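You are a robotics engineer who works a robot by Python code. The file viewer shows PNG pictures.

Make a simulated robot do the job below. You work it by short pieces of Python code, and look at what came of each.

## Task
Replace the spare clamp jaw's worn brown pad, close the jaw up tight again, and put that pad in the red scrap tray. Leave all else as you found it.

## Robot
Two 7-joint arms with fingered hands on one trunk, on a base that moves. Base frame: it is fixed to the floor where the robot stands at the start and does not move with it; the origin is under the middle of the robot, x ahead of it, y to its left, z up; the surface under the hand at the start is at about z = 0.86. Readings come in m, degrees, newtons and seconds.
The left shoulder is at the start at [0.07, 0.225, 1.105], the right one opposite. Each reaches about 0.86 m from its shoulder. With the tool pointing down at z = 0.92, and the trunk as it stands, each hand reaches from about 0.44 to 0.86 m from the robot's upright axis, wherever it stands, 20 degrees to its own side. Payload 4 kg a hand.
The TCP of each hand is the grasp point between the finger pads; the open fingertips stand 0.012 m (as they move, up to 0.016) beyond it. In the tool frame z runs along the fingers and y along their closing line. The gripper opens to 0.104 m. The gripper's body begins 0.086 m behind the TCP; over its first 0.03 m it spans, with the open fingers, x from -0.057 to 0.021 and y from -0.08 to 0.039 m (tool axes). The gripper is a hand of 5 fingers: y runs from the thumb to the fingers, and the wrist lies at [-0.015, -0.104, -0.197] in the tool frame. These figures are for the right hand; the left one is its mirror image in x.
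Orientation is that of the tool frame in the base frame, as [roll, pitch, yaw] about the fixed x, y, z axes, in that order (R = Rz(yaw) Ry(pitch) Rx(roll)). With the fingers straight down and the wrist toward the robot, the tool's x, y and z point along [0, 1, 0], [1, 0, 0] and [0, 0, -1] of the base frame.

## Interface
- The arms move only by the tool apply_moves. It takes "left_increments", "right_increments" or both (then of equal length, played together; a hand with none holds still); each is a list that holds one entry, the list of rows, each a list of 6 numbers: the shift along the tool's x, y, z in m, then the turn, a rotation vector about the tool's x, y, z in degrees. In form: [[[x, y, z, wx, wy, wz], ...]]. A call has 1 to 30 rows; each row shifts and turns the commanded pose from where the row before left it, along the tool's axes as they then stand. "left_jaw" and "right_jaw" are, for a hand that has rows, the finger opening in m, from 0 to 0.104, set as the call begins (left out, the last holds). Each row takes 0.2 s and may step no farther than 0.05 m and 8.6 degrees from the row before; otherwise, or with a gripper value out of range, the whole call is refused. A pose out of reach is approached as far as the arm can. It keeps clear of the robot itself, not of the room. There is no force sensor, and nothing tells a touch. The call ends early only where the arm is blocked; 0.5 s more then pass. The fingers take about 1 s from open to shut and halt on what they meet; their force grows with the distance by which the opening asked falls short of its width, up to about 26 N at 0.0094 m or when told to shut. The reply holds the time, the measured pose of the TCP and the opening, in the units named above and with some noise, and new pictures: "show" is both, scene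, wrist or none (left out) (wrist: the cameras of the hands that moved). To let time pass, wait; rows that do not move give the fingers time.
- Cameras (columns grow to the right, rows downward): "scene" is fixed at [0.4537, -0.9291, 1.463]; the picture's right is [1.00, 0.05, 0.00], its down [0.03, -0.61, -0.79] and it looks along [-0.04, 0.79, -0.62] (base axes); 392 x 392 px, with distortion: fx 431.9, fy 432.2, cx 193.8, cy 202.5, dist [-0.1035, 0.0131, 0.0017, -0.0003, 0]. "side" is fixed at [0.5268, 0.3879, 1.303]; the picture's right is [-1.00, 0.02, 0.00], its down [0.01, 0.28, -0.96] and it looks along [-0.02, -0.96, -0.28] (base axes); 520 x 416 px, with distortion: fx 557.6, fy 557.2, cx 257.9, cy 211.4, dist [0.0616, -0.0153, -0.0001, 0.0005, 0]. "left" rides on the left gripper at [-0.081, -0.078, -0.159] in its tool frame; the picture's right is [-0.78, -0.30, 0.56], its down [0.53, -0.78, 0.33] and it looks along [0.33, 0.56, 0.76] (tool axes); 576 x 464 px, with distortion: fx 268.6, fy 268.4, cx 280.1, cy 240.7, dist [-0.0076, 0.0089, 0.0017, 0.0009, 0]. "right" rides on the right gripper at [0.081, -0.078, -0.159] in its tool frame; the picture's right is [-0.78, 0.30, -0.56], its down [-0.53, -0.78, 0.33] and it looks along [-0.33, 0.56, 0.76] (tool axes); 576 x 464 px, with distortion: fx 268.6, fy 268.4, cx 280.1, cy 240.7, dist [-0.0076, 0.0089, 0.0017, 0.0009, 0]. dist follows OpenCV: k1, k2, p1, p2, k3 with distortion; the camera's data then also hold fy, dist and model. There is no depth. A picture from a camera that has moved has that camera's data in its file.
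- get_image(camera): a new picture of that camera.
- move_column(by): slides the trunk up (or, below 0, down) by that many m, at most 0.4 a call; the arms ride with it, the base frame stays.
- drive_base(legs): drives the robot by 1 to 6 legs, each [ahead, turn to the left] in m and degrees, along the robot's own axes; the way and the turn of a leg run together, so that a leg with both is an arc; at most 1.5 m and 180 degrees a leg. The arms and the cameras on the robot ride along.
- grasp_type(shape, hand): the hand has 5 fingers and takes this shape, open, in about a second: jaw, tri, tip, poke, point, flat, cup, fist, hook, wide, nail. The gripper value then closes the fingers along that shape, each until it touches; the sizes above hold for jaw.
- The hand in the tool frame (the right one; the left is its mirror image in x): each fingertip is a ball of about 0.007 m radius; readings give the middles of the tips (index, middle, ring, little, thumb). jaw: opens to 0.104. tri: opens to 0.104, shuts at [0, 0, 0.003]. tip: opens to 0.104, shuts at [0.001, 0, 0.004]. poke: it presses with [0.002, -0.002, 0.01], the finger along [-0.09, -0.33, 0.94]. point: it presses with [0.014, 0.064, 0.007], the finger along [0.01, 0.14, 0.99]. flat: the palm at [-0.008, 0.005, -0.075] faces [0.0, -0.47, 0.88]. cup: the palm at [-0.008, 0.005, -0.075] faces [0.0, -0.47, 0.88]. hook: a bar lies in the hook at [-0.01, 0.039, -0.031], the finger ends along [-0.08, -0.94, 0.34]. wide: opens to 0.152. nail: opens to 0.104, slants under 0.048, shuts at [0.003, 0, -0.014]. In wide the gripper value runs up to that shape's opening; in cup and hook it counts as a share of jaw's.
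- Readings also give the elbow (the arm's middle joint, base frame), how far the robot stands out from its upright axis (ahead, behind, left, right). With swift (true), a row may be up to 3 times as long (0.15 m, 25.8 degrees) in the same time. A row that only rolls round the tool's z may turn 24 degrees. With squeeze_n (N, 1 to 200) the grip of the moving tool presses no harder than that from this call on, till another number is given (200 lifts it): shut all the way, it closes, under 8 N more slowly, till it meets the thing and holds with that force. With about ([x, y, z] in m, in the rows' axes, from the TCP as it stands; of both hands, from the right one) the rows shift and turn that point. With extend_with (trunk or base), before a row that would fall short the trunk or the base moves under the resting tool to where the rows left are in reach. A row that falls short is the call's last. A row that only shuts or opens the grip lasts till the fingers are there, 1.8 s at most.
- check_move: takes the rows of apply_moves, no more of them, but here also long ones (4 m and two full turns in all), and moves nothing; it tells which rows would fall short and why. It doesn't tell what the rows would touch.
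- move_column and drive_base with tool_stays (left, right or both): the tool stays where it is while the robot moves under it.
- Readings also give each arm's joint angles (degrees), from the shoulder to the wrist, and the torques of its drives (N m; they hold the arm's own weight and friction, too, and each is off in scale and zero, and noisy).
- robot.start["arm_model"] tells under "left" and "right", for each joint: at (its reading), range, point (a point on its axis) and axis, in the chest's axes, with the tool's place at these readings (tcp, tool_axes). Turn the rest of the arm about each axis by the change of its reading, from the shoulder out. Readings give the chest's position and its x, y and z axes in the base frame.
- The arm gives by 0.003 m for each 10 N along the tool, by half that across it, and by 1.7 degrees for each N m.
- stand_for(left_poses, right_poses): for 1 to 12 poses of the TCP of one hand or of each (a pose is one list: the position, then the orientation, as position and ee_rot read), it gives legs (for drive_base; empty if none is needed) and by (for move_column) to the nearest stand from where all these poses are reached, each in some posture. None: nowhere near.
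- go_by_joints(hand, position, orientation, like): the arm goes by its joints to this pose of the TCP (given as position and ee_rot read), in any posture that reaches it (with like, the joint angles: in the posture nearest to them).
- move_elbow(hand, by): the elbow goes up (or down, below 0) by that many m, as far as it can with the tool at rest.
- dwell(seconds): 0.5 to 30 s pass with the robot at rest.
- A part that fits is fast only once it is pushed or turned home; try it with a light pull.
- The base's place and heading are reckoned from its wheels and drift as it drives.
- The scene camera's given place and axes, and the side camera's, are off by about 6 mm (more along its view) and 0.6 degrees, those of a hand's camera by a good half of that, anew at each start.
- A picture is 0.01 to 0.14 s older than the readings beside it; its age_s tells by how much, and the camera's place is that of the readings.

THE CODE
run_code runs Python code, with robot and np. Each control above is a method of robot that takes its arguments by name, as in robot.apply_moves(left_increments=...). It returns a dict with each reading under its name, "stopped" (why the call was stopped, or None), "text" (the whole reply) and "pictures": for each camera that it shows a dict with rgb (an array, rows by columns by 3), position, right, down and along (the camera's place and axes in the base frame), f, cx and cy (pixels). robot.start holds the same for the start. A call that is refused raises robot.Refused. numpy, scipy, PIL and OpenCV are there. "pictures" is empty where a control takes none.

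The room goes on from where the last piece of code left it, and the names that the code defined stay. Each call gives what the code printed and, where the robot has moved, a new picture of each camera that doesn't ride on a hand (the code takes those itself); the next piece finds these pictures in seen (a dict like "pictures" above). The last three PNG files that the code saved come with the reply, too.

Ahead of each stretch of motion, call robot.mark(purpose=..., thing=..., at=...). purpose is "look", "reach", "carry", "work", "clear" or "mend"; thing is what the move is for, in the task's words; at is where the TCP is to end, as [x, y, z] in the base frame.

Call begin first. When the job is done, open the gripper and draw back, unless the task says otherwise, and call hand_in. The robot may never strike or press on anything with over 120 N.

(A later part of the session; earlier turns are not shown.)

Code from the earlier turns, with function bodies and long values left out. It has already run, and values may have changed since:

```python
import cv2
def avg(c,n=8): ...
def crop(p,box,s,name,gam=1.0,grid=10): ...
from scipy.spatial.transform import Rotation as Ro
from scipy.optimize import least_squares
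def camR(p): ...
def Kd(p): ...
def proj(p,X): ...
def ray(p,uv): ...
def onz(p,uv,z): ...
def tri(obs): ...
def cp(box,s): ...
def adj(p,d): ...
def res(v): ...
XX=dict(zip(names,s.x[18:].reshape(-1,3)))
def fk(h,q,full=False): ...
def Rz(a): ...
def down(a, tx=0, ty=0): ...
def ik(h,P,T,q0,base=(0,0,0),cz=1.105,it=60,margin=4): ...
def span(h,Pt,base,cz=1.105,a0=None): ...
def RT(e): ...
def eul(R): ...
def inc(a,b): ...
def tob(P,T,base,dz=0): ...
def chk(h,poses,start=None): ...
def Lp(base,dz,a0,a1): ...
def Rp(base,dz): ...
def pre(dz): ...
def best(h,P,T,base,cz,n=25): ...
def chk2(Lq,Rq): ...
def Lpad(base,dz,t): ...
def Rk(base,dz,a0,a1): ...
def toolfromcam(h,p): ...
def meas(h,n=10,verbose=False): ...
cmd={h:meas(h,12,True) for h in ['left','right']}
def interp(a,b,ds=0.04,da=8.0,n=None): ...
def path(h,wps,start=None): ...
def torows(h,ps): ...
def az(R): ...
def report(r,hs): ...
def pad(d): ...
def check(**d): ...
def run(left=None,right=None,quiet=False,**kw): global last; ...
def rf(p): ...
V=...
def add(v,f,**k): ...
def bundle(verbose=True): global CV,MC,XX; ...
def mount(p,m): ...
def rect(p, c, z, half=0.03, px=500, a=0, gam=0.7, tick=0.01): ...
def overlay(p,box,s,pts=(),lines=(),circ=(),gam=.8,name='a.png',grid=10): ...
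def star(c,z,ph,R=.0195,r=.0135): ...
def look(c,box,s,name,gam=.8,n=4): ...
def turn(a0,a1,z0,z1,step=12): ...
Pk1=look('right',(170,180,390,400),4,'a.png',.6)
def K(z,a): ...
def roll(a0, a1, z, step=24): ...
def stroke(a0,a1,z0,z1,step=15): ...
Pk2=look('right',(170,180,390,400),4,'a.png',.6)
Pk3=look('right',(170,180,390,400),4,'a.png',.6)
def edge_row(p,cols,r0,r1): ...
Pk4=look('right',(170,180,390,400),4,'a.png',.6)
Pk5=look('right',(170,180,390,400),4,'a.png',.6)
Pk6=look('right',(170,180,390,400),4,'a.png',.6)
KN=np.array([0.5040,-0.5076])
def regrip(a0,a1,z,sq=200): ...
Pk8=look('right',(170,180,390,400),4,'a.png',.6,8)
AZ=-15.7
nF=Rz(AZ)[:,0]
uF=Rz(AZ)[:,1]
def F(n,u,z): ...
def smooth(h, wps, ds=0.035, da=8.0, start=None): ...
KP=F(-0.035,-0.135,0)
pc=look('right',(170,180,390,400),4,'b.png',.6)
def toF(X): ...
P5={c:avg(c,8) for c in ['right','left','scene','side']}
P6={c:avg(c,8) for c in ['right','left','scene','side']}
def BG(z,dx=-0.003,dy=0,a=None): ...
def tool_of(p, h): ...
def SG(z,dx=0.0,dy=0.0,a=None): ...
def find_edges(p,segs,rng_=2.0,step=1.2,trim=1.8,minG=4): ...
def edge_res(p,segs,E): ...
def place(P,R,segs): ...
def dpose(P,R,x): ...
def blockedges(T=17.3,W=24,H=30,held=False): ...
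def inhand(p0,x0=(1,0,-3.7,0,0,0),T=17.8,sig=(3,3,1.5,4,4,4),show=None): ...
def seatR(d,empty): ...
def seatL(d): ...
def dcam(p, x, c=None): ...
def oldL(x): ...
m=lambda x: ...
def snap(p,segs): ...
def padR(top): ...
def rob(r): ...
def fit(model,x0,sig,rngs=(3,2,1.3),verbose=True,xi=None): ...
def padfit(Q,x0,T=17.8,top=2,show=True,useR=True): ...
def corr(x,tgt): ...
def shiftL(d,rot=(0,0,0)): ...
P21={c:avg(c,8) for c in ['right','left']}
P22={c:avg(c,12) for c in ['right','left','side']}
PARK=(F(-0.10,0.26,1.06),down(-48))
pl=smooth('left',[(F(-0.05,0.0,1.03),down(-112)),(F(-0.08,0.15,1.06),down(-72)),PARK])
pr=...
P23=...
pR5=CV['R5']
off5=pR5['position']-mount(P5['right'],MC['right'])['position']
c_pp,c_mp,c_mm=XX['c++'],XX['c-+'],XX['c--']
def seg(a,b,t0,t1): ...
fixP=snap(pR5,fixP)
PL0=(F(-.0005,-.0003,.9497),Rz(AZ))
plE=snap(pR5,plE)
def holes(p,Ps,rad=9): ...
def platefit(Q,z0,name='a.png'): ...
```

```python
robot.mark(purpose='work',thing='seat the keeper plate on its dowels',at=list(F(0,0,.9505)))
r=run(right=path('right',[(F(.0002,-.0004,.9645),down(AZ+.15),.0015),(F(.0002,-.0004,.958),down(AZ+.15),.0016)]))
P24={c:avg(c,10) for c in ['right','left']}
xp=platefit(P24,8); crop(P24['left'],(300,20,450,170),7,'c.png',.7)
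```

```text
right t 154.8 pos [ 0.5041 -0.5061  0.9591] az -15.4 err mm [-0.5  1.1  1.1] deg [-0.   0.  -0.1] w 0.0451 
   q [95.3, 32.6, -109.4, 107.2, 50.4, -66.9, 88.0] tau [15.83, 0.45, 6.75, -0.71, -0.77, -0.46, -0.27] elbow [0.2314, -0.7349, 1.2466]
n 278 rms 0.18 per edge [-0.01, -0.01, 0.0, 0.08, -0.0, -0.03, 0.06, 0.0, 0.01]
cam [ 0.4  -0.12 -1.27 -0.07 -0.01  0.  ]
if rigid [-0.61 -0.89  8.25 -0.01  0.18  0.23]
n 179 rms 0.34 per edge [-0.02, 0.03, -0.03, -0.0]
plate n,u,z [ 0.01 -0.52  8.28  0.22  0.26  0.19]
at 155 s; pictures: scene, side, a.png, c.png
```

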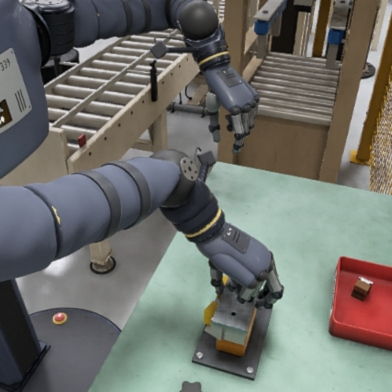

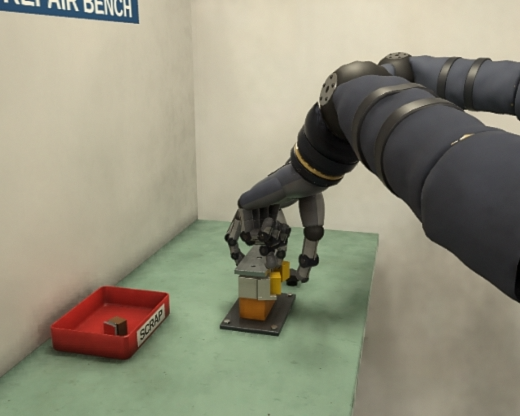

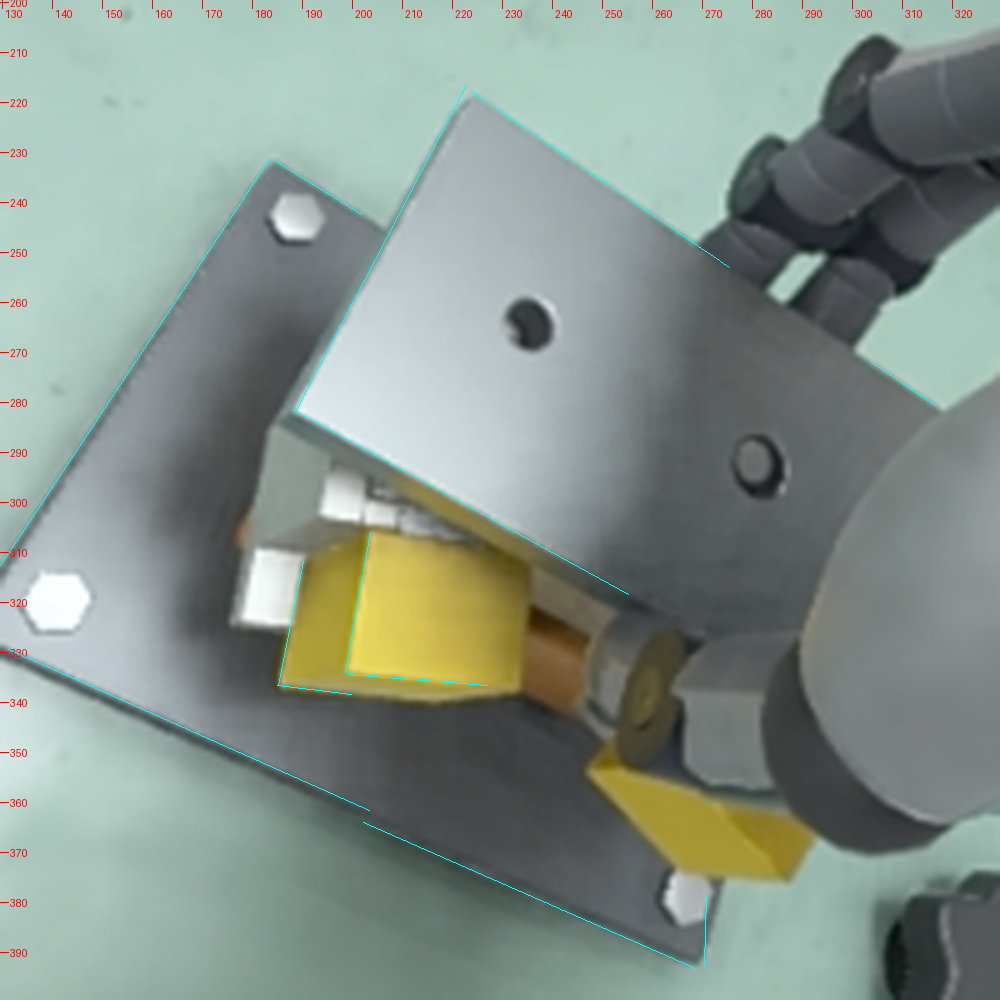

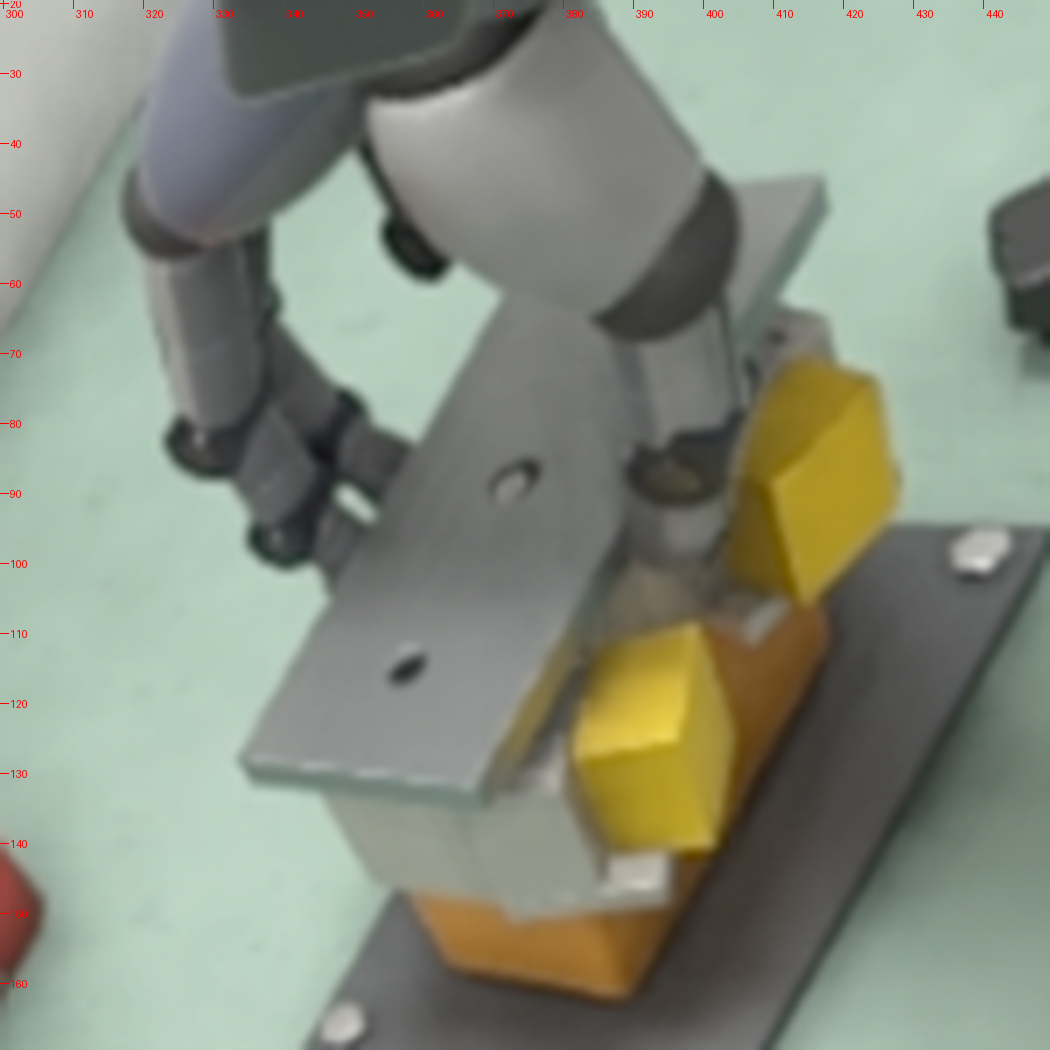

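```python
r=run(right=path('right',[(F(.0002,-.0002,.948),down(AZ+.1),.002)]))
P25={c:avg(c,10) for c in ['right','left']}
xp=platefit(P25,0); crop(P25['left'],(300,20,450,170),7,'c.png',.7)
```

```text
right t 156.3 pos [ 0.5044 -0.5056  0.9485] az -15.4 err mm [-0.2  1.4  0.5] deg [-0.1  0.  -0.2] w 0.0451 
   q [94.1, 32.2, -109.6, 106.6, 49.0, -66.5, 88.6] tau [13.68, -0.56, 5.54, -0.42, -0.32, -0.15, -0.22] elbow [0.2266, -0.7355, 1.2438]
n 287 rms 0.15 per edge [-0.02, -0.0, 0.0, 0.04, -0.08, -0.06, 0.07, 0.05, 0.01]
cam [ 0.19  1.23 -1.64 -0.09  0.07 -0.05]
if rigid [-0.15 -0.52 -0.39 -0.01 -0.02  0.15]
n 179 rms 0.32 per edge [-0.02, 0.02, 0.01, 0.0]
plate n,u,z [ 0.61 -0.32 -0.26  0.06 -0.32 -0.02]
at 156 s; pictures: scene, side, a.png, c.png
```

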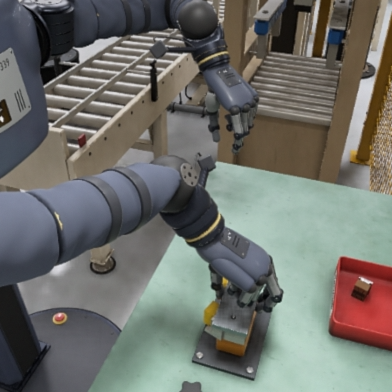

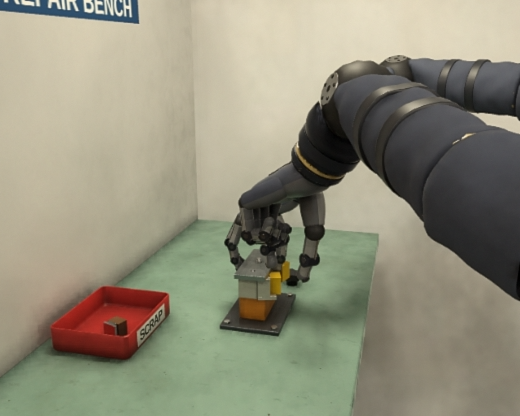

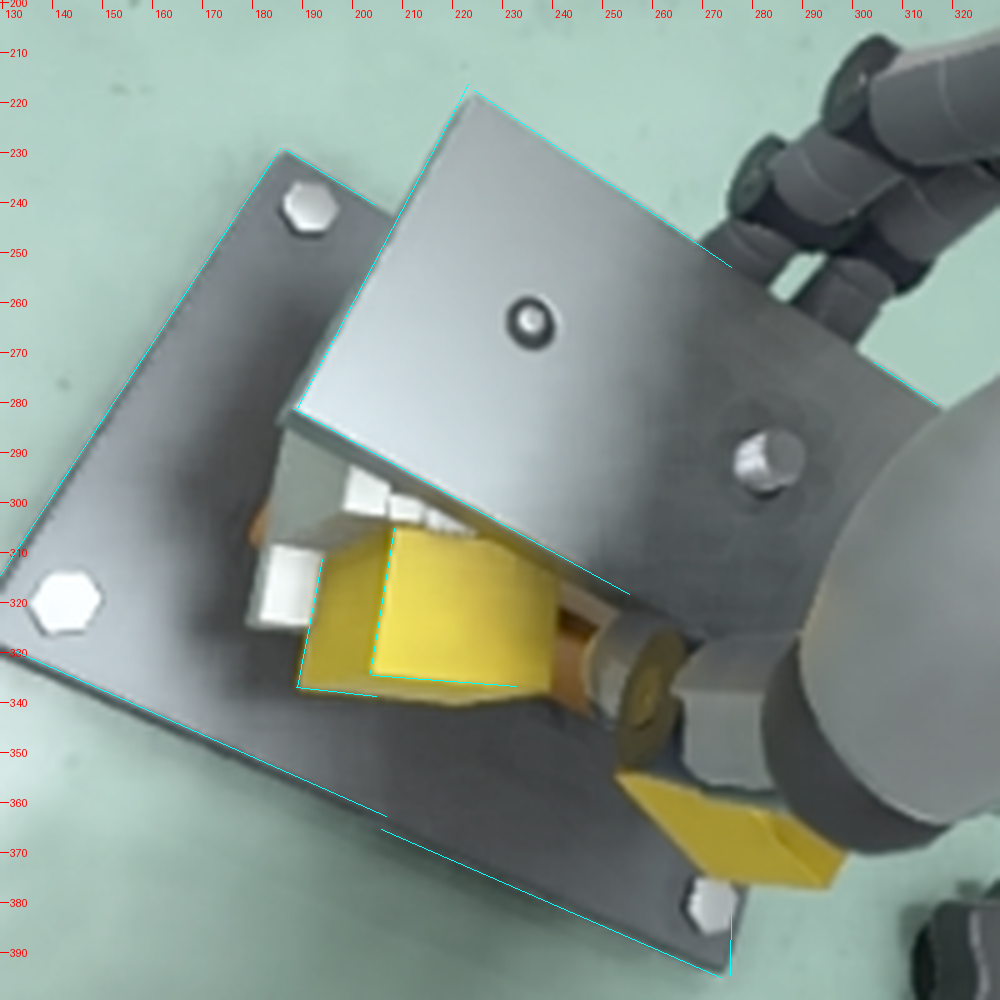

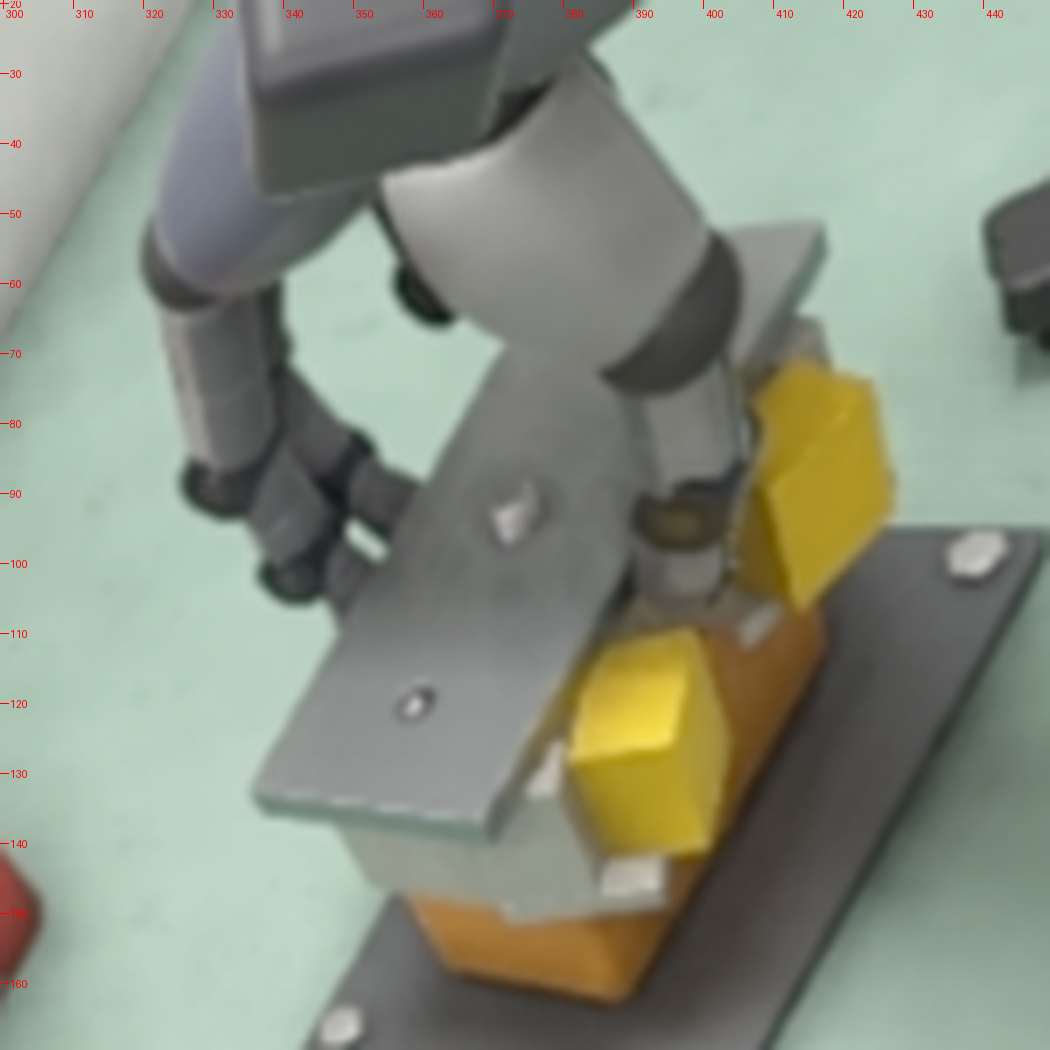

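```python
def starsegs(P_,R_,ph,sh=(16.2,3.0,0.3),t0=0,t1=360,st=12):
    t=np.radians(np.arange(t0,t1+.1,st)); rr=(sh[0]+sh[1]*np.cos(5*t)+sh[2]*np.cos(10*t))*1e-3
    X=P_+np.c_[rr*np.cos(t+np.radians(ph)),rr*np.sin(t+np.radians(ph)),0*t]@R_.T
    return list(zip(X[:-1],X[1:]))
_fe=find_edges
def find_edges(p,segs,rng_=2.0,step=1.2,trim=1.8,minG=4):
    if len(segs)>16 : return _fe(p,segs,rng_,1.5,0.9,3)
    return _fe(p,segs,rng_,step,trim,minG)
def knobfit(p,P0_,ph,z,name=None,sh=None,sz=.3):
    m=lambda x:[(p,starsegs(P0_*[1,1,0]+[x[0]*1e-3,x[1]*1e-3,z+x[2]*1e-3],np.eye(3),ph+x[3],x[4:7]))]
    x=fit(m,[0,0,0,0,*(sh or (16.2,3,.3))],[3,3,sz,8]+([.02]*3 if sh else [1,1,.5]),rngs=(4,2.5,1.5,1.3),verbose=False)
    c=P0_*[1,1,0]+[x[0]*1e-3,x[1]*1e-3,z+x[2]*1e-3]
    if name:
        uv=proj(p,c)[0].astype(int); overlay(p,(uv[0]-40,uv[1]-40,uv[0]+40,uv[1]+40),10,lines=m(x)[0][1],gam=.6,name=name)
    return c,ph+x[3],x[4:7]
print(knobfit(mount(pc,MC['right']),KP+[0,0,0],AZ,.8815,'a.png'))
p=adj(mount(P23['right'],MC['right']),np.r_[off5,0,0,0]); kc,kph,ksh=knobfit(p,KP,AZ,.8815,'b.png'); print(kc,kph,ksh,KP)
robot.mark(purpose='clear',thing='the keeper plate',at=list(F(0,0,.985)))
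r=run(right=[cmd['right']],right_jaw=0.072,quiet=True)
robot.mark(purpose='reach',thing='the star knob on the bench',at=list(KP+[0,0,.88]))
ps=smooth('right',[(F(0,-.003,.98),down(AZ)),(F(-.02,-.1,.985),down(AZ)),(KP+[0,0,.94],down(AZ)),(KP+[0,0,.905],down(AZ))])
r=run(right=ps[:3],quiet=True); r=run(right=ps[3:],right_jaw=0.058)
P26=avg('right',10); p=mount(P26,MC['right']); kc,kph,ksh=knobfit(p,KP,AZ,.8815,'c.png'); tp,tR=tool_of(P26,'right'); print(kc,kph,ksh,'in tool',tR.T@(kc-tp)*1e3,az(tR))
```

```text
(array([ 0.4354, -0.6266,  0.8815]), np.float64(-17.669057392313654), array([16.5758,  3.1309,  0.125 ]))
[ 0.4363 -0.6275  0.8815] -17.41501719192267 [16.7703  3.0601  0.0984] [ 0.4343 -0.6273  0.    ]
right t 160.4 pos [ 0.437  -0.6295  0.9026] az -15.8 err mm [ 2.7 -2.2 -2.4] deg [-0.1 -0.1  0.1] w 0.0571 
   q [91.0, 55.2, -115.3, 115.2, 39.5, -56.0, 82.0] tau [13.38, -0.2, 7.04, 0.83, -0.57, 0.06, -0.08] elbow [0.1199, -0.8079, 1.22]
[ 0.4351 -0.6267  0.8815] -17.815575163928102 [16.4765  3.1763  0.082 ] in tool [ 0.6914  0.4488 20.9277] -15.770496062302039
at 160 s; pictures: scene, side, a.png, b.png, c.png
```

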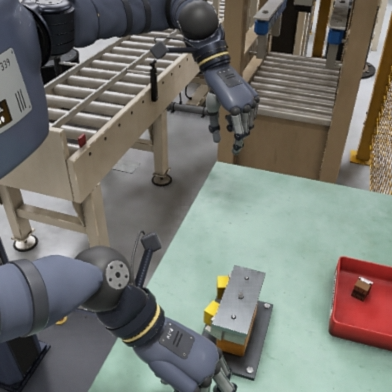

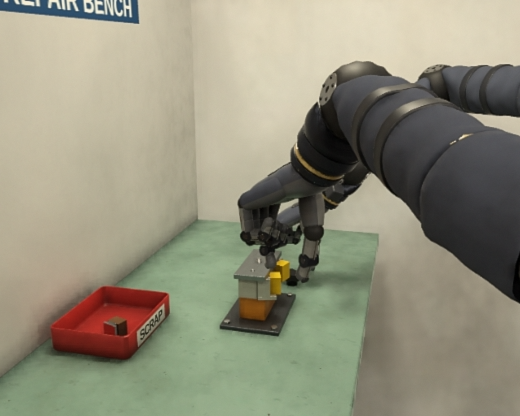

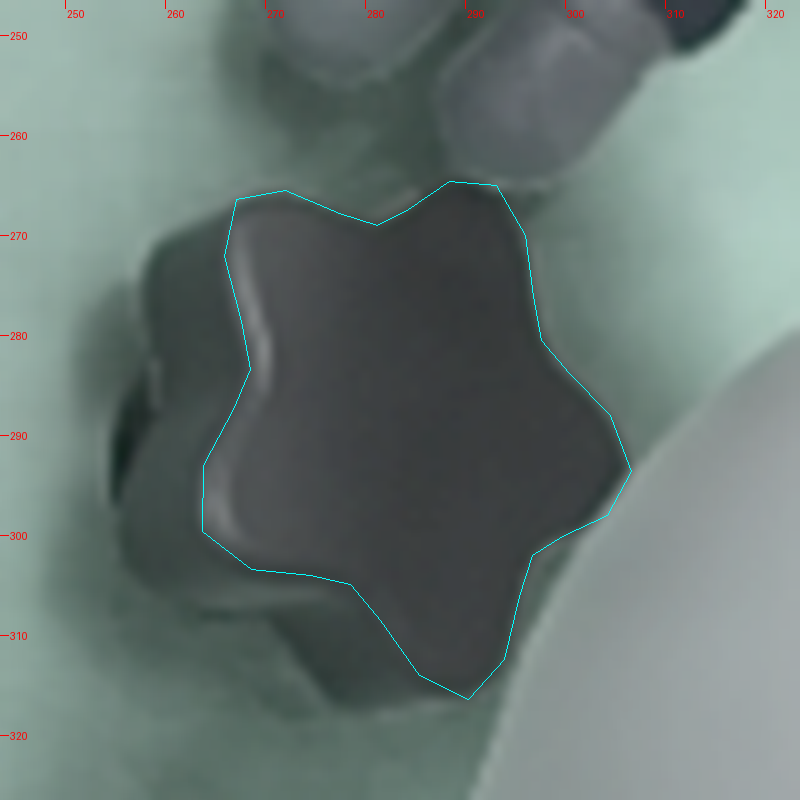

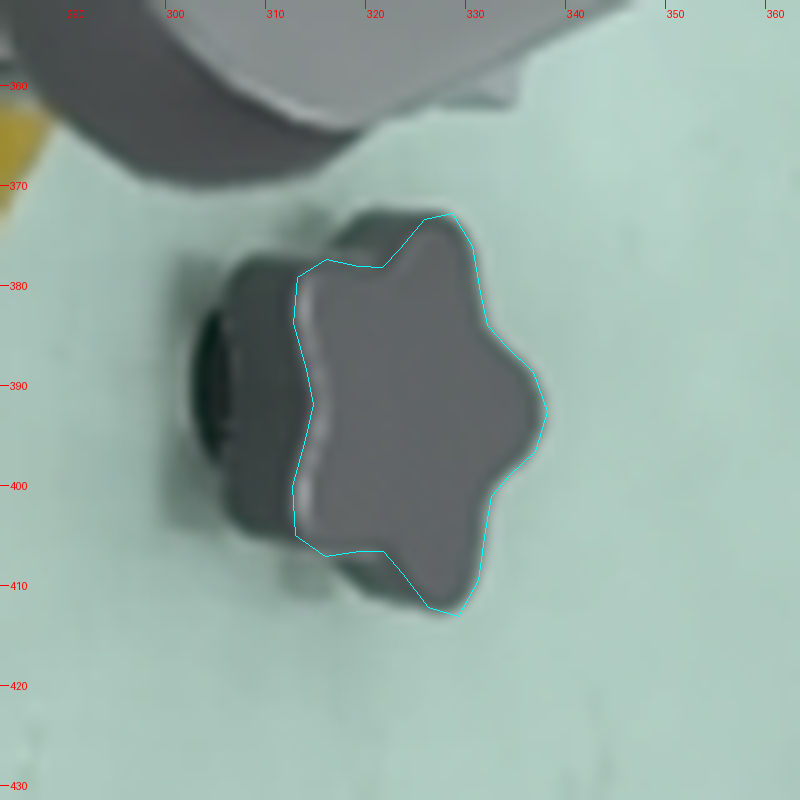

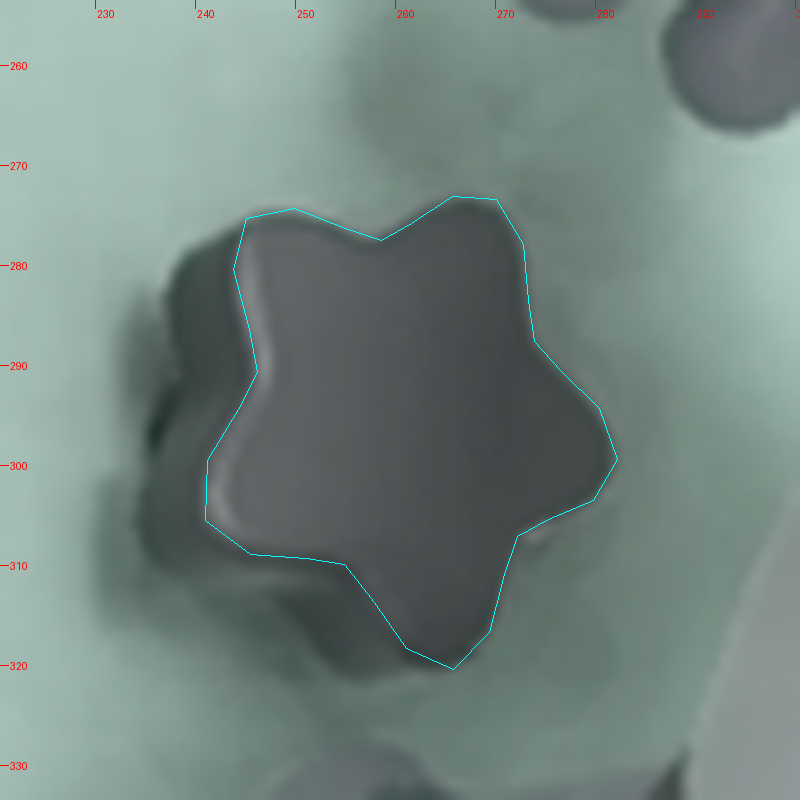

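```python
KG=np.array([0.4347,-0.6268,0])
r=run(right=path('right',[(KG+[0,0,.880],down(-17.5),.009)]),quiet=True)
r=run(right=[cmd['right']],right_jaw=0.0,squeeze_n=14); print(r['right_fingertips'])
P27=avg('right',10); crop(P27,(230,240,330,340),8,'b.png',.6)
robot.mark(purpose='carry',thing='the star knob, back to the stud',at=[KN[0],KN[1],.985])
dK=np.array([0,0.001,0]); KN=np.array([0.5040,-0.5076])
ps=smooth('right',[(KG+[0,0,.93],down(-14)),(F(-0.02,-0.10,1.005),down(45)),K(1.005,108),K(.992,111)])+[K(.988,111),K(.9855,111)]
if check(right=ps):
    r=run(right=ps); print(r['right_fingertips'])
    P28={c:avg(c,12) for c in ['right','left','side']}
    crop(P28['right'],(170,180,390,400),4,'a.png',.6); crop(P28['left'],(320,40,430,150),9,'c.png',.6)
```

```text
right t 163.1 pos [ 0.4361 -0.6268  0.8794] az -17.6 err mm [ 1.4  0.  -0.6] deg [0.1 0.  0.1] w 0.026 
   q [87.2, 53.7, -115.0, 113.6, 35.7, -56.4, 86.0] tau [12.88, -0.2, 7.14, 0.98, -0.68, 0.06, -0.12] elbow [0.128, -0.804, 1.2092]
[[0.0092, 0.017, 0.0037], [-0.0088, 0.0189, 0.0044], [-0.0248, -0.0064, -0.0567], [-0.0361, -0.0084, -0.0631], [0.0002, -0.0228, 0.003]]
check: every row is in reach
right t 167.7 pos [ 0.5051 -0.5073  0.9864] az 110.6 err mm [0.7 1.2 0.9] deg [ 0.  -0.1  0.4] w 0.0239 
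   q [88.3, 23.8, -95.5, 61.1, 128.9, -84.2, -92.8] tau [18.7, -0.45, 7.03, 0.21, 0.8, 0.05, -0.24] elbow [0.263, -0.6995, 1.2154]
[[0.0092, 0.0161, 0.0043], [-0.0092, 0.0183, 0.0046], [-0.0255, -0.0039, -0.0643], [-0.0363, -0.006, -0.0694], [0.0013, -0.0231, 0.0027]]
at 168 s; pictures: scene, side, b.png, a.png, c.png
```

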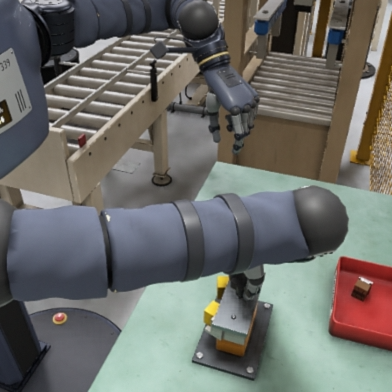

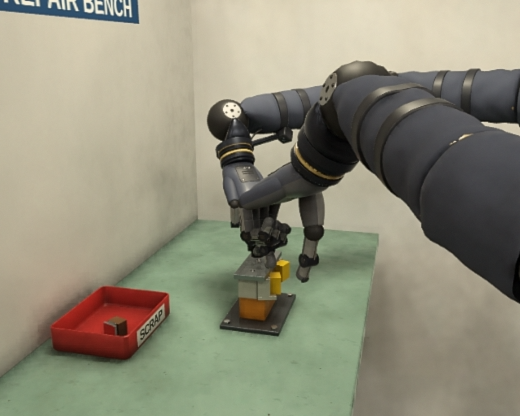

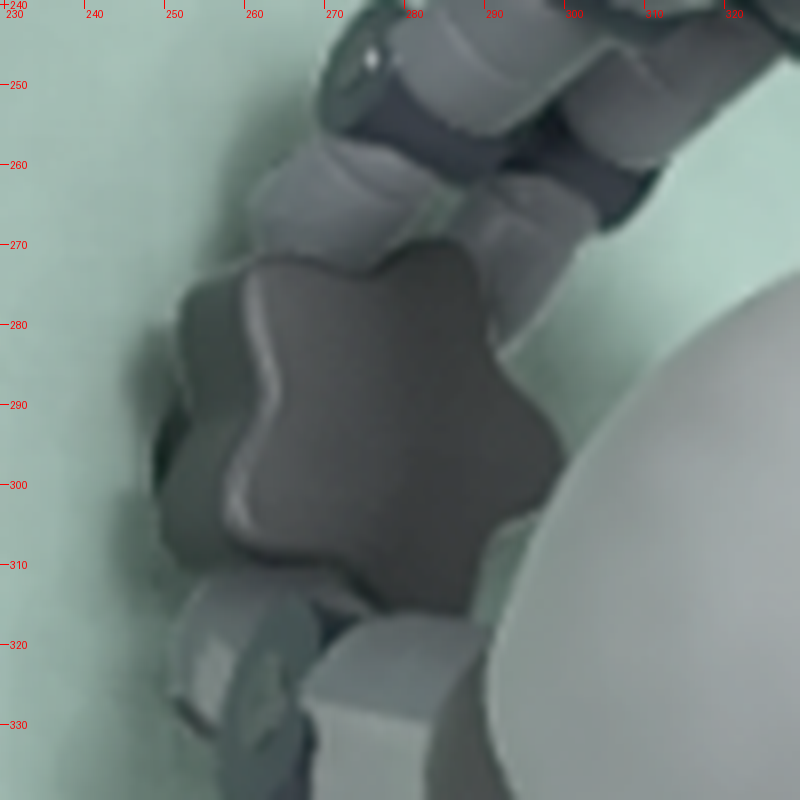

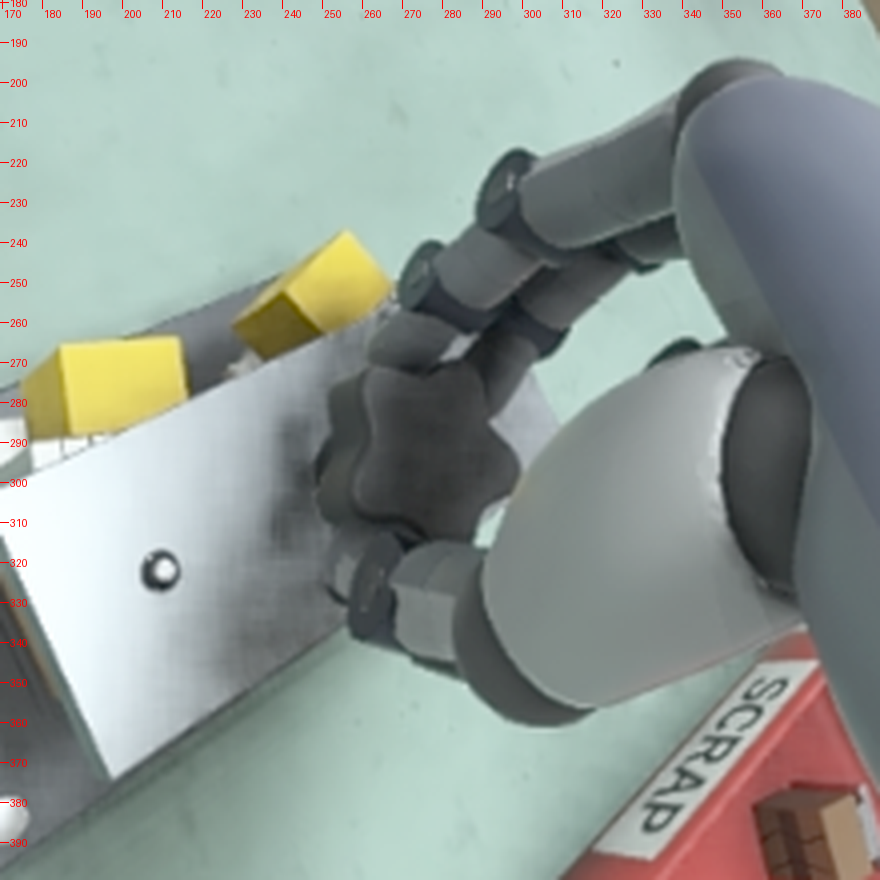

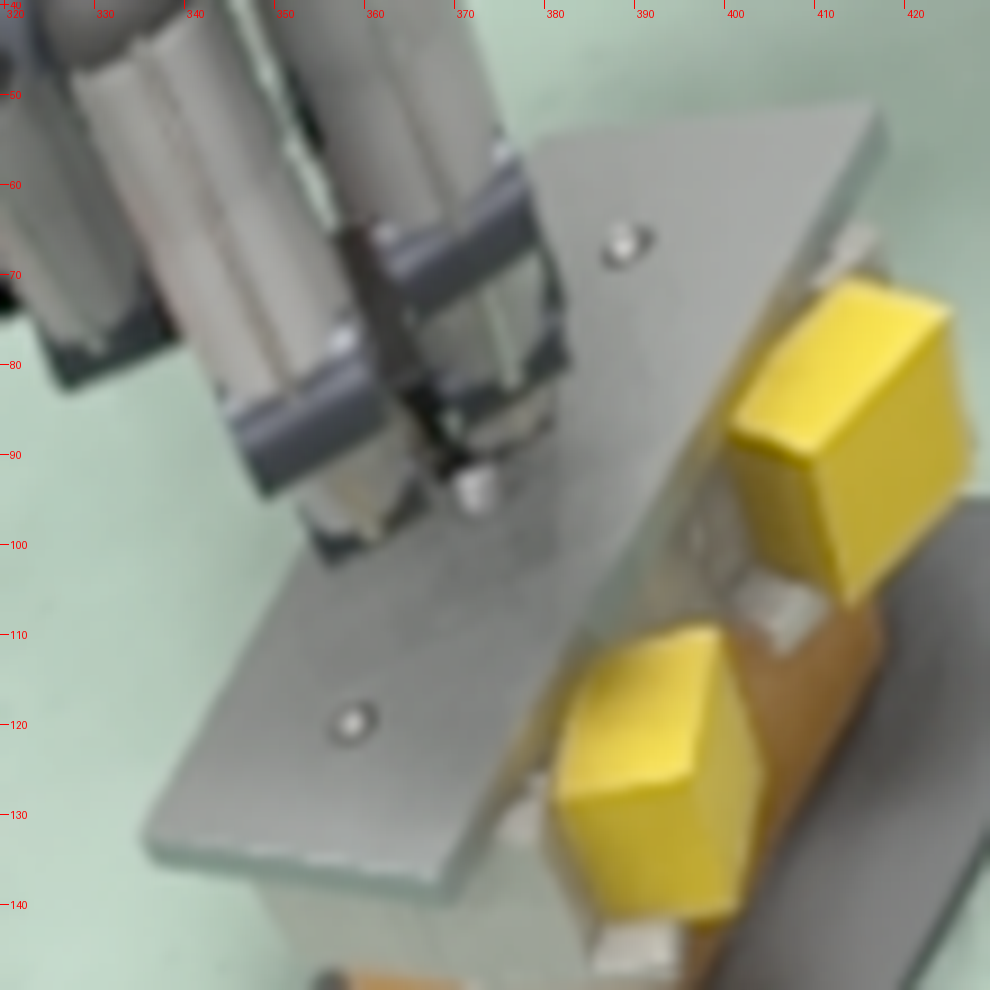

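```python
V['Rk']=(Pk6,'right')
add('Rk',cp((170,180),4),y2=(310,268),y1=(375,210),y2b=(257,302),dw2=(191,548),bPM=(25,801))
bundle(False)
pK=CV['Rk']; offK=pK['position']-mount(Pk6,MC['right'])['position']; print(offK)
c_pp,c_mp,c_mm=XX['c++'],XX['c-+'],XX['c--']; c_pm=c_mm+c_pp-c_mp
cand=[seg(c_mm,c_mp,0.02,.3),seg(c_mm,c_pm,0.03,.97),seg(c_pm,c_pp,0.02,.2),(XX['y2'],XX['y1']),(XX['y2'],XX['y2b']),seg(XX['y1'],XX['y3'],0,.6),seg(XX['y2b'],XX['y2b']+XX['y3']-XX['y1'],0,.7)]
overlay(pK,(100,170,340,430),4,lines=cand,gam=.8,name='a.png')
```

```text
[-0.0001  0.0004 -0.0001]
at 168 s; pictures: a.png
```

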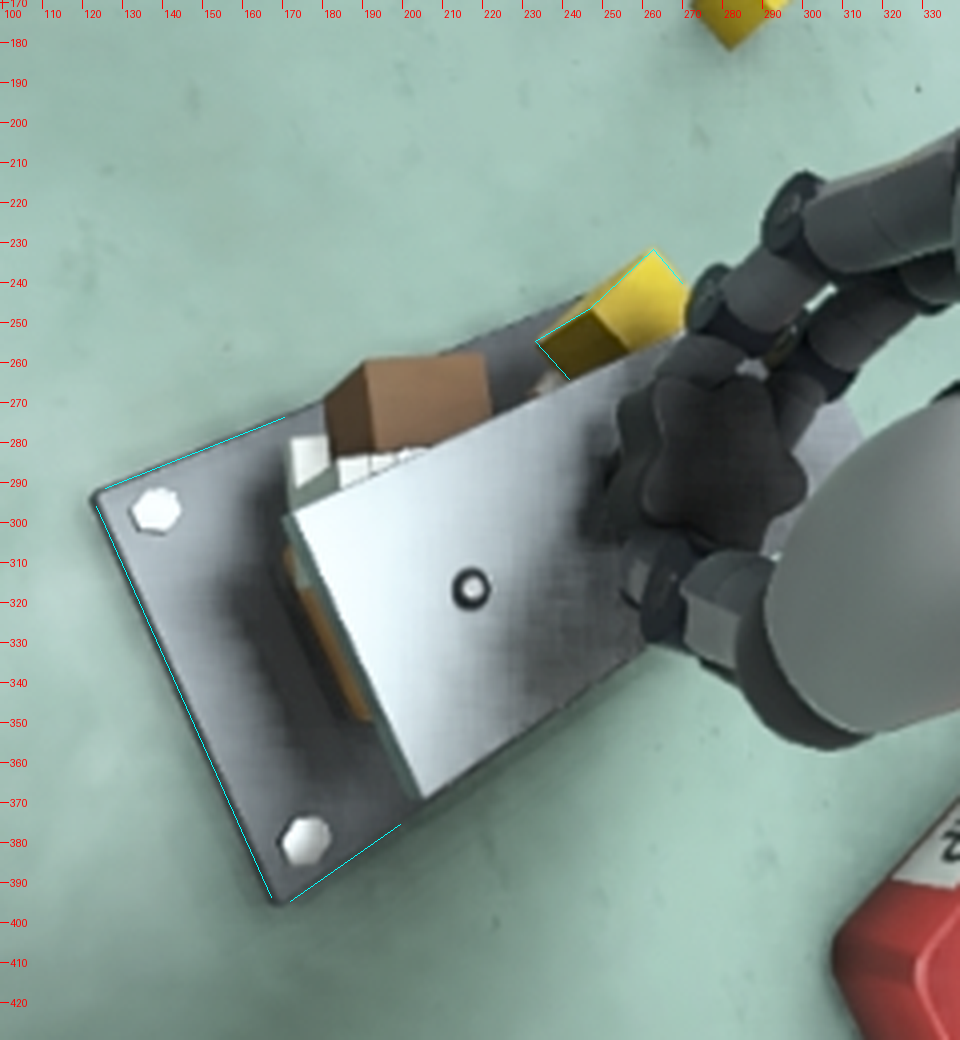

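```python
low=np.array([0,0,-.008])
fixK=[cand[0],(cand[1][0]+low,cand[1][1]+low),cand[2],cand[4],cand[5],cand[6],seg(c_mm,c_mp,.66,.8),(XX['y1'],XX['y1']+(XX['y2b']-XX['y1'])*.8)]
fixK=snap(pK,fixK)
KS=(16.5,3.15,.1)
def camK(q):
    p=adj(mount(q,MC['right']),np.r_[offK,0,0,0])
    xc=fit(lambda x:[(dcam(p,x,PL0[0]),fixK)],np.zeros(6),[1,1,1,.12,.12,.12],verbose=False); return dcam(p,xc,PL0[0]),xc
def toolK(p):  # tool pose from a corrected camera
    R=camR(p); Rn=R@Ro.from_rotvec(-MC['right'][3:]).as_matrix(); q=dict(p); q['position']=p['position']-Rn@MC['right'][:3]; q['right'],q['down'],q['along']=Rn.T
    return toolfromcam('right',q)
for i,q in enumerate([Pk1,Pk2,Pk3,Pk4,Pk5,Pk6]):
    p,xc=camK(q); z=.9762+.0009*(i+1); c,ph,_=knobfit(p,np.r_[KN,0],111,z,'b.png' if i==5 else None,KS,.05)
    tp,tR=toolK(p); print(i+1,(toF(c)*1e3).round(2),round(ph,1),'in tool',(tR.T@(c-tp)*1e3).round(1),xc.round(2))
p27=mount(P27,MC['right']); c,ph,_=knobfit(p27,KG,-17.7,.8815,None,KS,.05); tp,tR=tool_of(P27,'right'); kin=tR.T@(c-tp); print('on bench, in tool',kin*1e3)
def knobnow(q,name='a.png',sz=.05):
    p,xc=camK(q); tp,tR=toolK(p); c0=tp+tR@kin
    c,ph,_=knobfit(p,c0,az(tR),c0[2],name,KS,sz); print('knob top',(toF(c)*1e3).round(2),round(ph,1),'in tool',(tR.T@(c-tp)*1e3).round(1),'tool',(toF(tp)*1e3).round(1),xc.round(2)); return c
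c28=knobnow(P28['right']); knobnow(P28['right'],None,3); print('cmd',toF(cmd['right'][0])*1e3)
```

```text
1 [ -0.52  -0.67 977.1 ] 108.6 in tool [-0.3  1.7 -1.6] [ 0.57 -0.47 -0.28  0.   -0.    0.07]
2 [ -0.43  -0.74 978.  ] 108.4 in tool [-0.5  1.9 -2.4] [ 0.12 -0.49 -0.26  0.    0.02  0.07]
3 [ -0.46  -0.91 978.9 ] 109.8 in tool [-0.3  3.1 -3.5] [-0.3  -1.57 -0.52 -0.03 -0.03  0.09]
4 [ -0.43  -0.97 979.8 ] 107.9 in tool [ 0.1  3.3 -2.8] [ 0.23 -1.   -0.01 -0.02 -0.02  0.11]
5 [ -0.73  -0.99 980.7 ] 109.2 in tool [-0.1  6.3 -3.2] [ 0.44 -0.64 -0.64 -0.   -0.04  0.12]
6 [ -0.06  -3.19 981.6 ] 108.8 in tool [-0.1  3.2 -3.5] [-0.48 -1.93  0.03 -0.03  0.09 -0.01]
on bench, in tool [-0.8082 -1.6976 -2.6846]
knob top [  2.24  -1.42 987.81] 109.0 in tool [-1.  -1.9 -2.7] tool [  0.3  -0.4 985.1] [ 0.12 -1.71 -0.84 -0.03 -0.09  0.15]
knob top [  2.41   0.32 985.43] 109.3 in tool [-2.1 -0.6 -0.3] tool [  0.3  -0.4 985.1] [ 0.12 -1.71 -0.84 -0.03 -0.09  0.15]
cmd [  0.3328  -1.7072 985.5   ]
at 168 s; pictures: b.png, a.png
```

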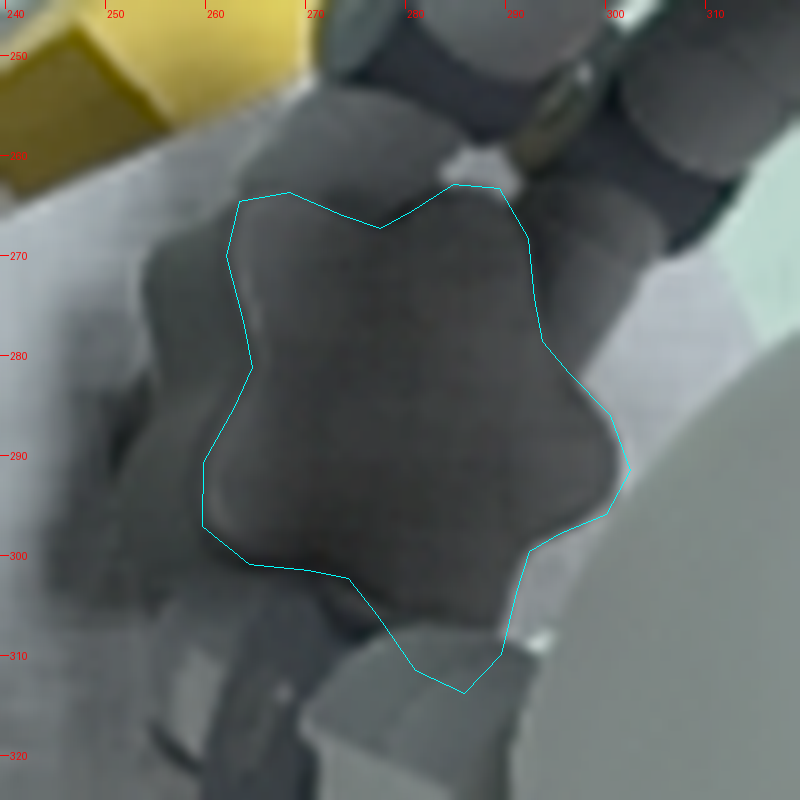

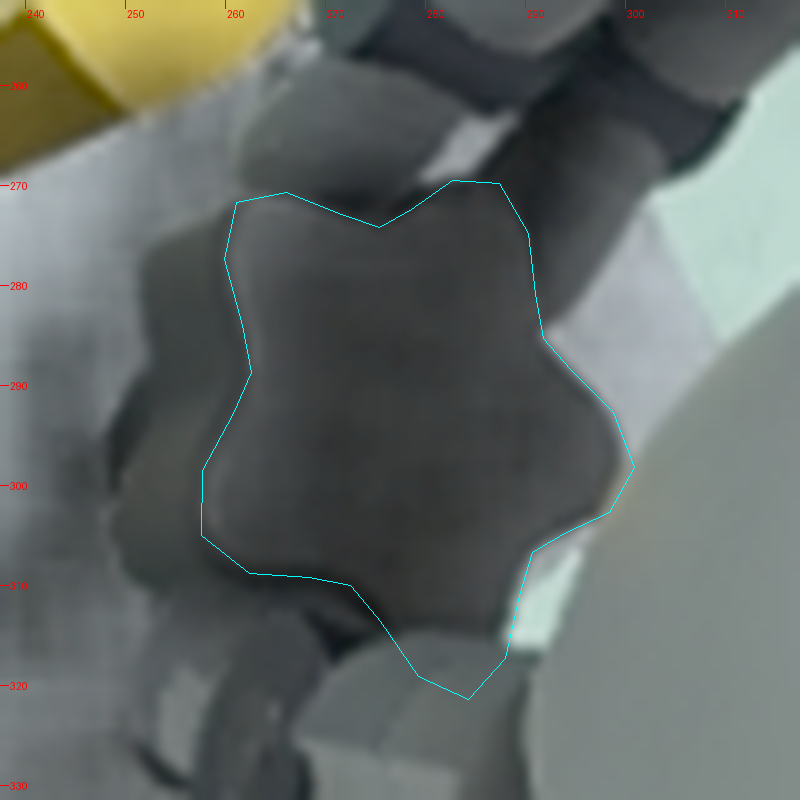

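```python
def tmatch(ref,q,X,rad,srch=7):
    # patch around X from the reference camera, warped on the level plane into q; returns pixel of X in q
    c=proj(q,X)[0]; S=4
    g=np.arange(-rad*S,rad*S+1)/S; U,W=np.meshgrid(g,g)
    K_,d_=Kd(q); n_=cv2.undistortPoints(np.c_[(U+c[0]).ravel(),(W+c[1]).ravel()][None],K_,d_)[0]
    v=np.c_[n_,np.ones(len(n_))]@camR(q).T; Xs=q['position']+v*((X[2]-q['position'][2])/v[:,2])[:,None]
    uv=proj(ref,Xs).reshape(*U.shape,2).astype(np.float32); T=cv2.remap(ref['rgb'].astype(np.float32),uv[...,0],uv[...,1],cv2.INTER_CUBIC)
    g=np.arange(-(rad+srch)*S,(rad+srch)*S+1)/S; U,W=np.meshgrid(g,g)
    I=cv2.remap(q['rgb'].astype(np.float32),(U+c[0]).astype(np.float32),(W+c[1]).astype(np.float32),cv2.INTER_CUBIC)
    M=cv2.matchTemplate(I,T,cv2.TM_CCOEFF_NORMED); j,i=np.unravel_index(M.argmax(),M.shape)
    pk=lambda a,b,c_:.5*(a-c_)/(a-2*b+c_)
    di=pk(M[j,i-1],M[j,i],M[j,i+1]) if 0<i<M.shape[1]-1 else 0; dj=pk(M[j-1,i],M[j,i],M[j+1,i]) if 0<j<M.shape[0]-1 else 0
    return c+np.array([i+di,j+dj])/S-srch,M.max()
LM=[(XX['b--'],9),(XX['b+-'],9),(XX['dw2'],4),(XX['y1'],5),(XX['y2'],4),(XX['y2b'],4),(c_mm,6),(c_pm,6)]
def camK(q,verbose=False):
    p=adj(mount(q,MC['right']),np.r_[offK,0,0,0]); ms=[tmatch(pK,p,X,rd,4) for X,rd in LM]
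    Xs=np.array([l[0] for l in LM]); uv=np.array([m[0] for m in ms]); sg=np.array([1,1,1,*[.12]*3])
    s=least_squares(lambda x:np.r_[rob((proj(dcam(p,x,PL0[0]),Xs)-uv).ravel()/.2),x/sg],np.zeros(6),x_scale=sg); p=dcam(p,s.x,PL0[0])
    if verbose: print('res',np.linalg.norm(proj(p,Xs)-uv,axis=1).round(2),'ncc',np.round([m[1] for m in ms],2))
    return p,s.x
for i,q in enumerate([Pk1,Pk2,Pk3,Pk4,Pk5,Pk6]):
    p,xc=camK(q); z=.9762+.0009*(i+1); c,ph,_=knobfit(p,np.r_[KN,0],111,z,None,KS,.05)
    tp,tR=toolK(p); print(i+1,(toF(c)*1e3).round(2),round(ph,1),'in tool',(tR.T@(c-tp)*1e3).round(1),xc.round(2))
camK(P28['right'],True); c28=knobnow(P28['right'])
p,xc=camK(Pk8,True); overlay(p,(215,285,260,325),20,lines=[[F(-.0005,-.001,z)+.003*np.array([np.cos(t),np.sin(t),0]) for t in np.linspace(0,6.3,30)] for z in (.9497,.9557)],name='b.png',grid=5)
```

```text
Traceback (most recent call last):
  File "code69", line 23, in <module>
    p,xc=camK(q); z=.9762+.0009*(i+1); c,ph,_=knobfit(p,np.r_[KN,0],111,z,None,KS,.05)
         ~~~~^^^
  File "code69", line 17, in camK
    p=adj(mount(q,MC['right']),np.r_[offK,0,0,0]); ms=[tmatch(pK,p,X,rd,4) for X,rd in LM]
                                                       ~~~~~~^^^^^^^^^^^^^
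  File "code69", line 8, in tmatch
    uv=proj(ref,Xs).reshape(*U.shape,2).astype(np.float32); T=cv2.remap(ref['rgb'].astype(np.float32),uv[...,0],uv[...,1],cv2.INTER_CUBIC)
       ~~~~~~~~~~~~~~~~~~~~^^^^^^^^^^^^
ValueError: cannot reshape array of size 2 into shape (73,73,2)
at 168 s; pictures: none, as the robot has not moved
```

```python
_ud=lambda pts,K_,d_:cv2.undistortPoints(pts.reshape(-1,1,2),K_,d_).reshape(-1,2)
def tmatch(ref,q,X,rad,srch=7):
    c=proj(q,X)[0]; S=4
    g=np.arange(-rad*S,rad*S+1)/S; U,W=np.meshgrid(g,g)
    n_=_ud(np.c_[(U+c[0]).ravel(),(W+c[1]).ravel()],*Kd(q))
    v=np.c_[n_,np.ones(len(n_))]@camR(q).T; Xs=q['position']+v*((X[2]-q['position'][2])/v[:,2])[:,None]
    uv=proj(ref,Xs).reshape(*U.shape,2).astype(np.float32); T=cv2.remap(ref['rgb'].astype(np.float32),uv[...,0].copy(),uv[...,1].copy(),cv2.INTER_CUBIC)
    g=np.arange(-(rad+srch)*S,(rad+srch)*S+1)/S; U,W=np.meshgrid(g,g)
    I=cv2.remap(q['rgb'].astype(np.float32),(U+c[0]).astype(np.float32),(W+c[1]).astype(np.float32),cv2.INTER_CUBIC)
    M=cv2.matchTemplate(I,T,cv2.TM_CCOEFF_NORMED); j,i=np.unravel_index(M.argmax(),M.shape)
    pk=lambda a,b,c_:.5*(a-c_)/(a-2*b+c_)
    di=pk(M[j,i-1],M[j,i],M[j,i+1]) if 0<i<M.shape[1]-1 else 0; dj=pk(M[j-1,i],M[j,i],M[j+1,i]) if 0<j<M.shape[0]-1 else 0
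    return c+np.array([i+di,j+dj])/S-srch,M.max()
for i,q in enumerate([Pk1,Pk2,Pk3,Pk4,Pk5,Pk6]):
    p,xc=camK(q); z=.9762+.0009*(i+1); c,ph,_=knobfit(p,np.r_[KN,0],111,z,None,KS,.05)
    tp,tR=toolK(p); print(i+1,(toF(c)*1e3).round(2),round(ph,1),'in tool',(tR.T@(c-tp)*1e3).round(1),xc.round(2))
camK(P28['right'],True); c28=knobnow(P28['right'])
p,xc=camK(Pk8,True); overlay(p,(215,285,260,325),20,lines=[[F(-.0005,-.001,z)+.003*np.array([np.cos(t),np.sin(t),0]) for t in np.linspace(0,6.3,30)] for z in (.9497,.9557)],name='b.png',grid=5)
```

```text
1 [ -0.47  -0.65 977.1 ] 108.6 in tool [-0.3  1.7 -1.5] [ 0.58 -0.55 -0.15  0.01 -0.    0.07]
2 [ -0.32  -0.74 978.  ] 108.3 in tool [-0.7  2.1 -2.2] [ 0.14 -0.67  0.01  0.06  0.   -0.  ]
3 [ -0.35  -1.08 978.9 ] 109.9 in tool [-0.3  3.  -3.6] [-0.27 -1.72 -0.57  0.04 -0.06  0.05]
4 [ -0.42  -1.12 979.8 ] 107.9 in tool [ 0.1  3.3 -2.8] [ 0.21 -1.11 -0.02  0.05 -0.04  0.1 ]
5 [ -0.67  -1.08 980.7 ] 109.2 in tool [-0.1  6.3 -3.2] [ 0.48 -0.71 -0.66  0.05 -0.04  0.09]
6 [ -0.33  -1.26 981.6 ] 108.9 in tool [-0.1  3.2 -3.5] [-0.16 -0.    0.05 -0.   -0.    0.04]
res [0.1  0.05 0.06 0.07 0.09 0.46 0.01 0.04] ncc [0.98 0.99 0.95 0.99 0.98 0.96 0.99 0.98]
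knob top [  2.39  -1.45 987.83] 109.0 in tool [-1.  -1.9 -2.7] tool [  0.5  -0.5 985.1] [ 0.22 -1.78 -0.82 -0.02 -0.04  0.13]
res [0.07 0.15 0.09 0.08 0.25 0.3  0.04 0.11] ncc [0.98 0.98 0.98 0.99 0.92 0.98 0.99 0.99]
at 168 s; pictures: a.png, b.png
```

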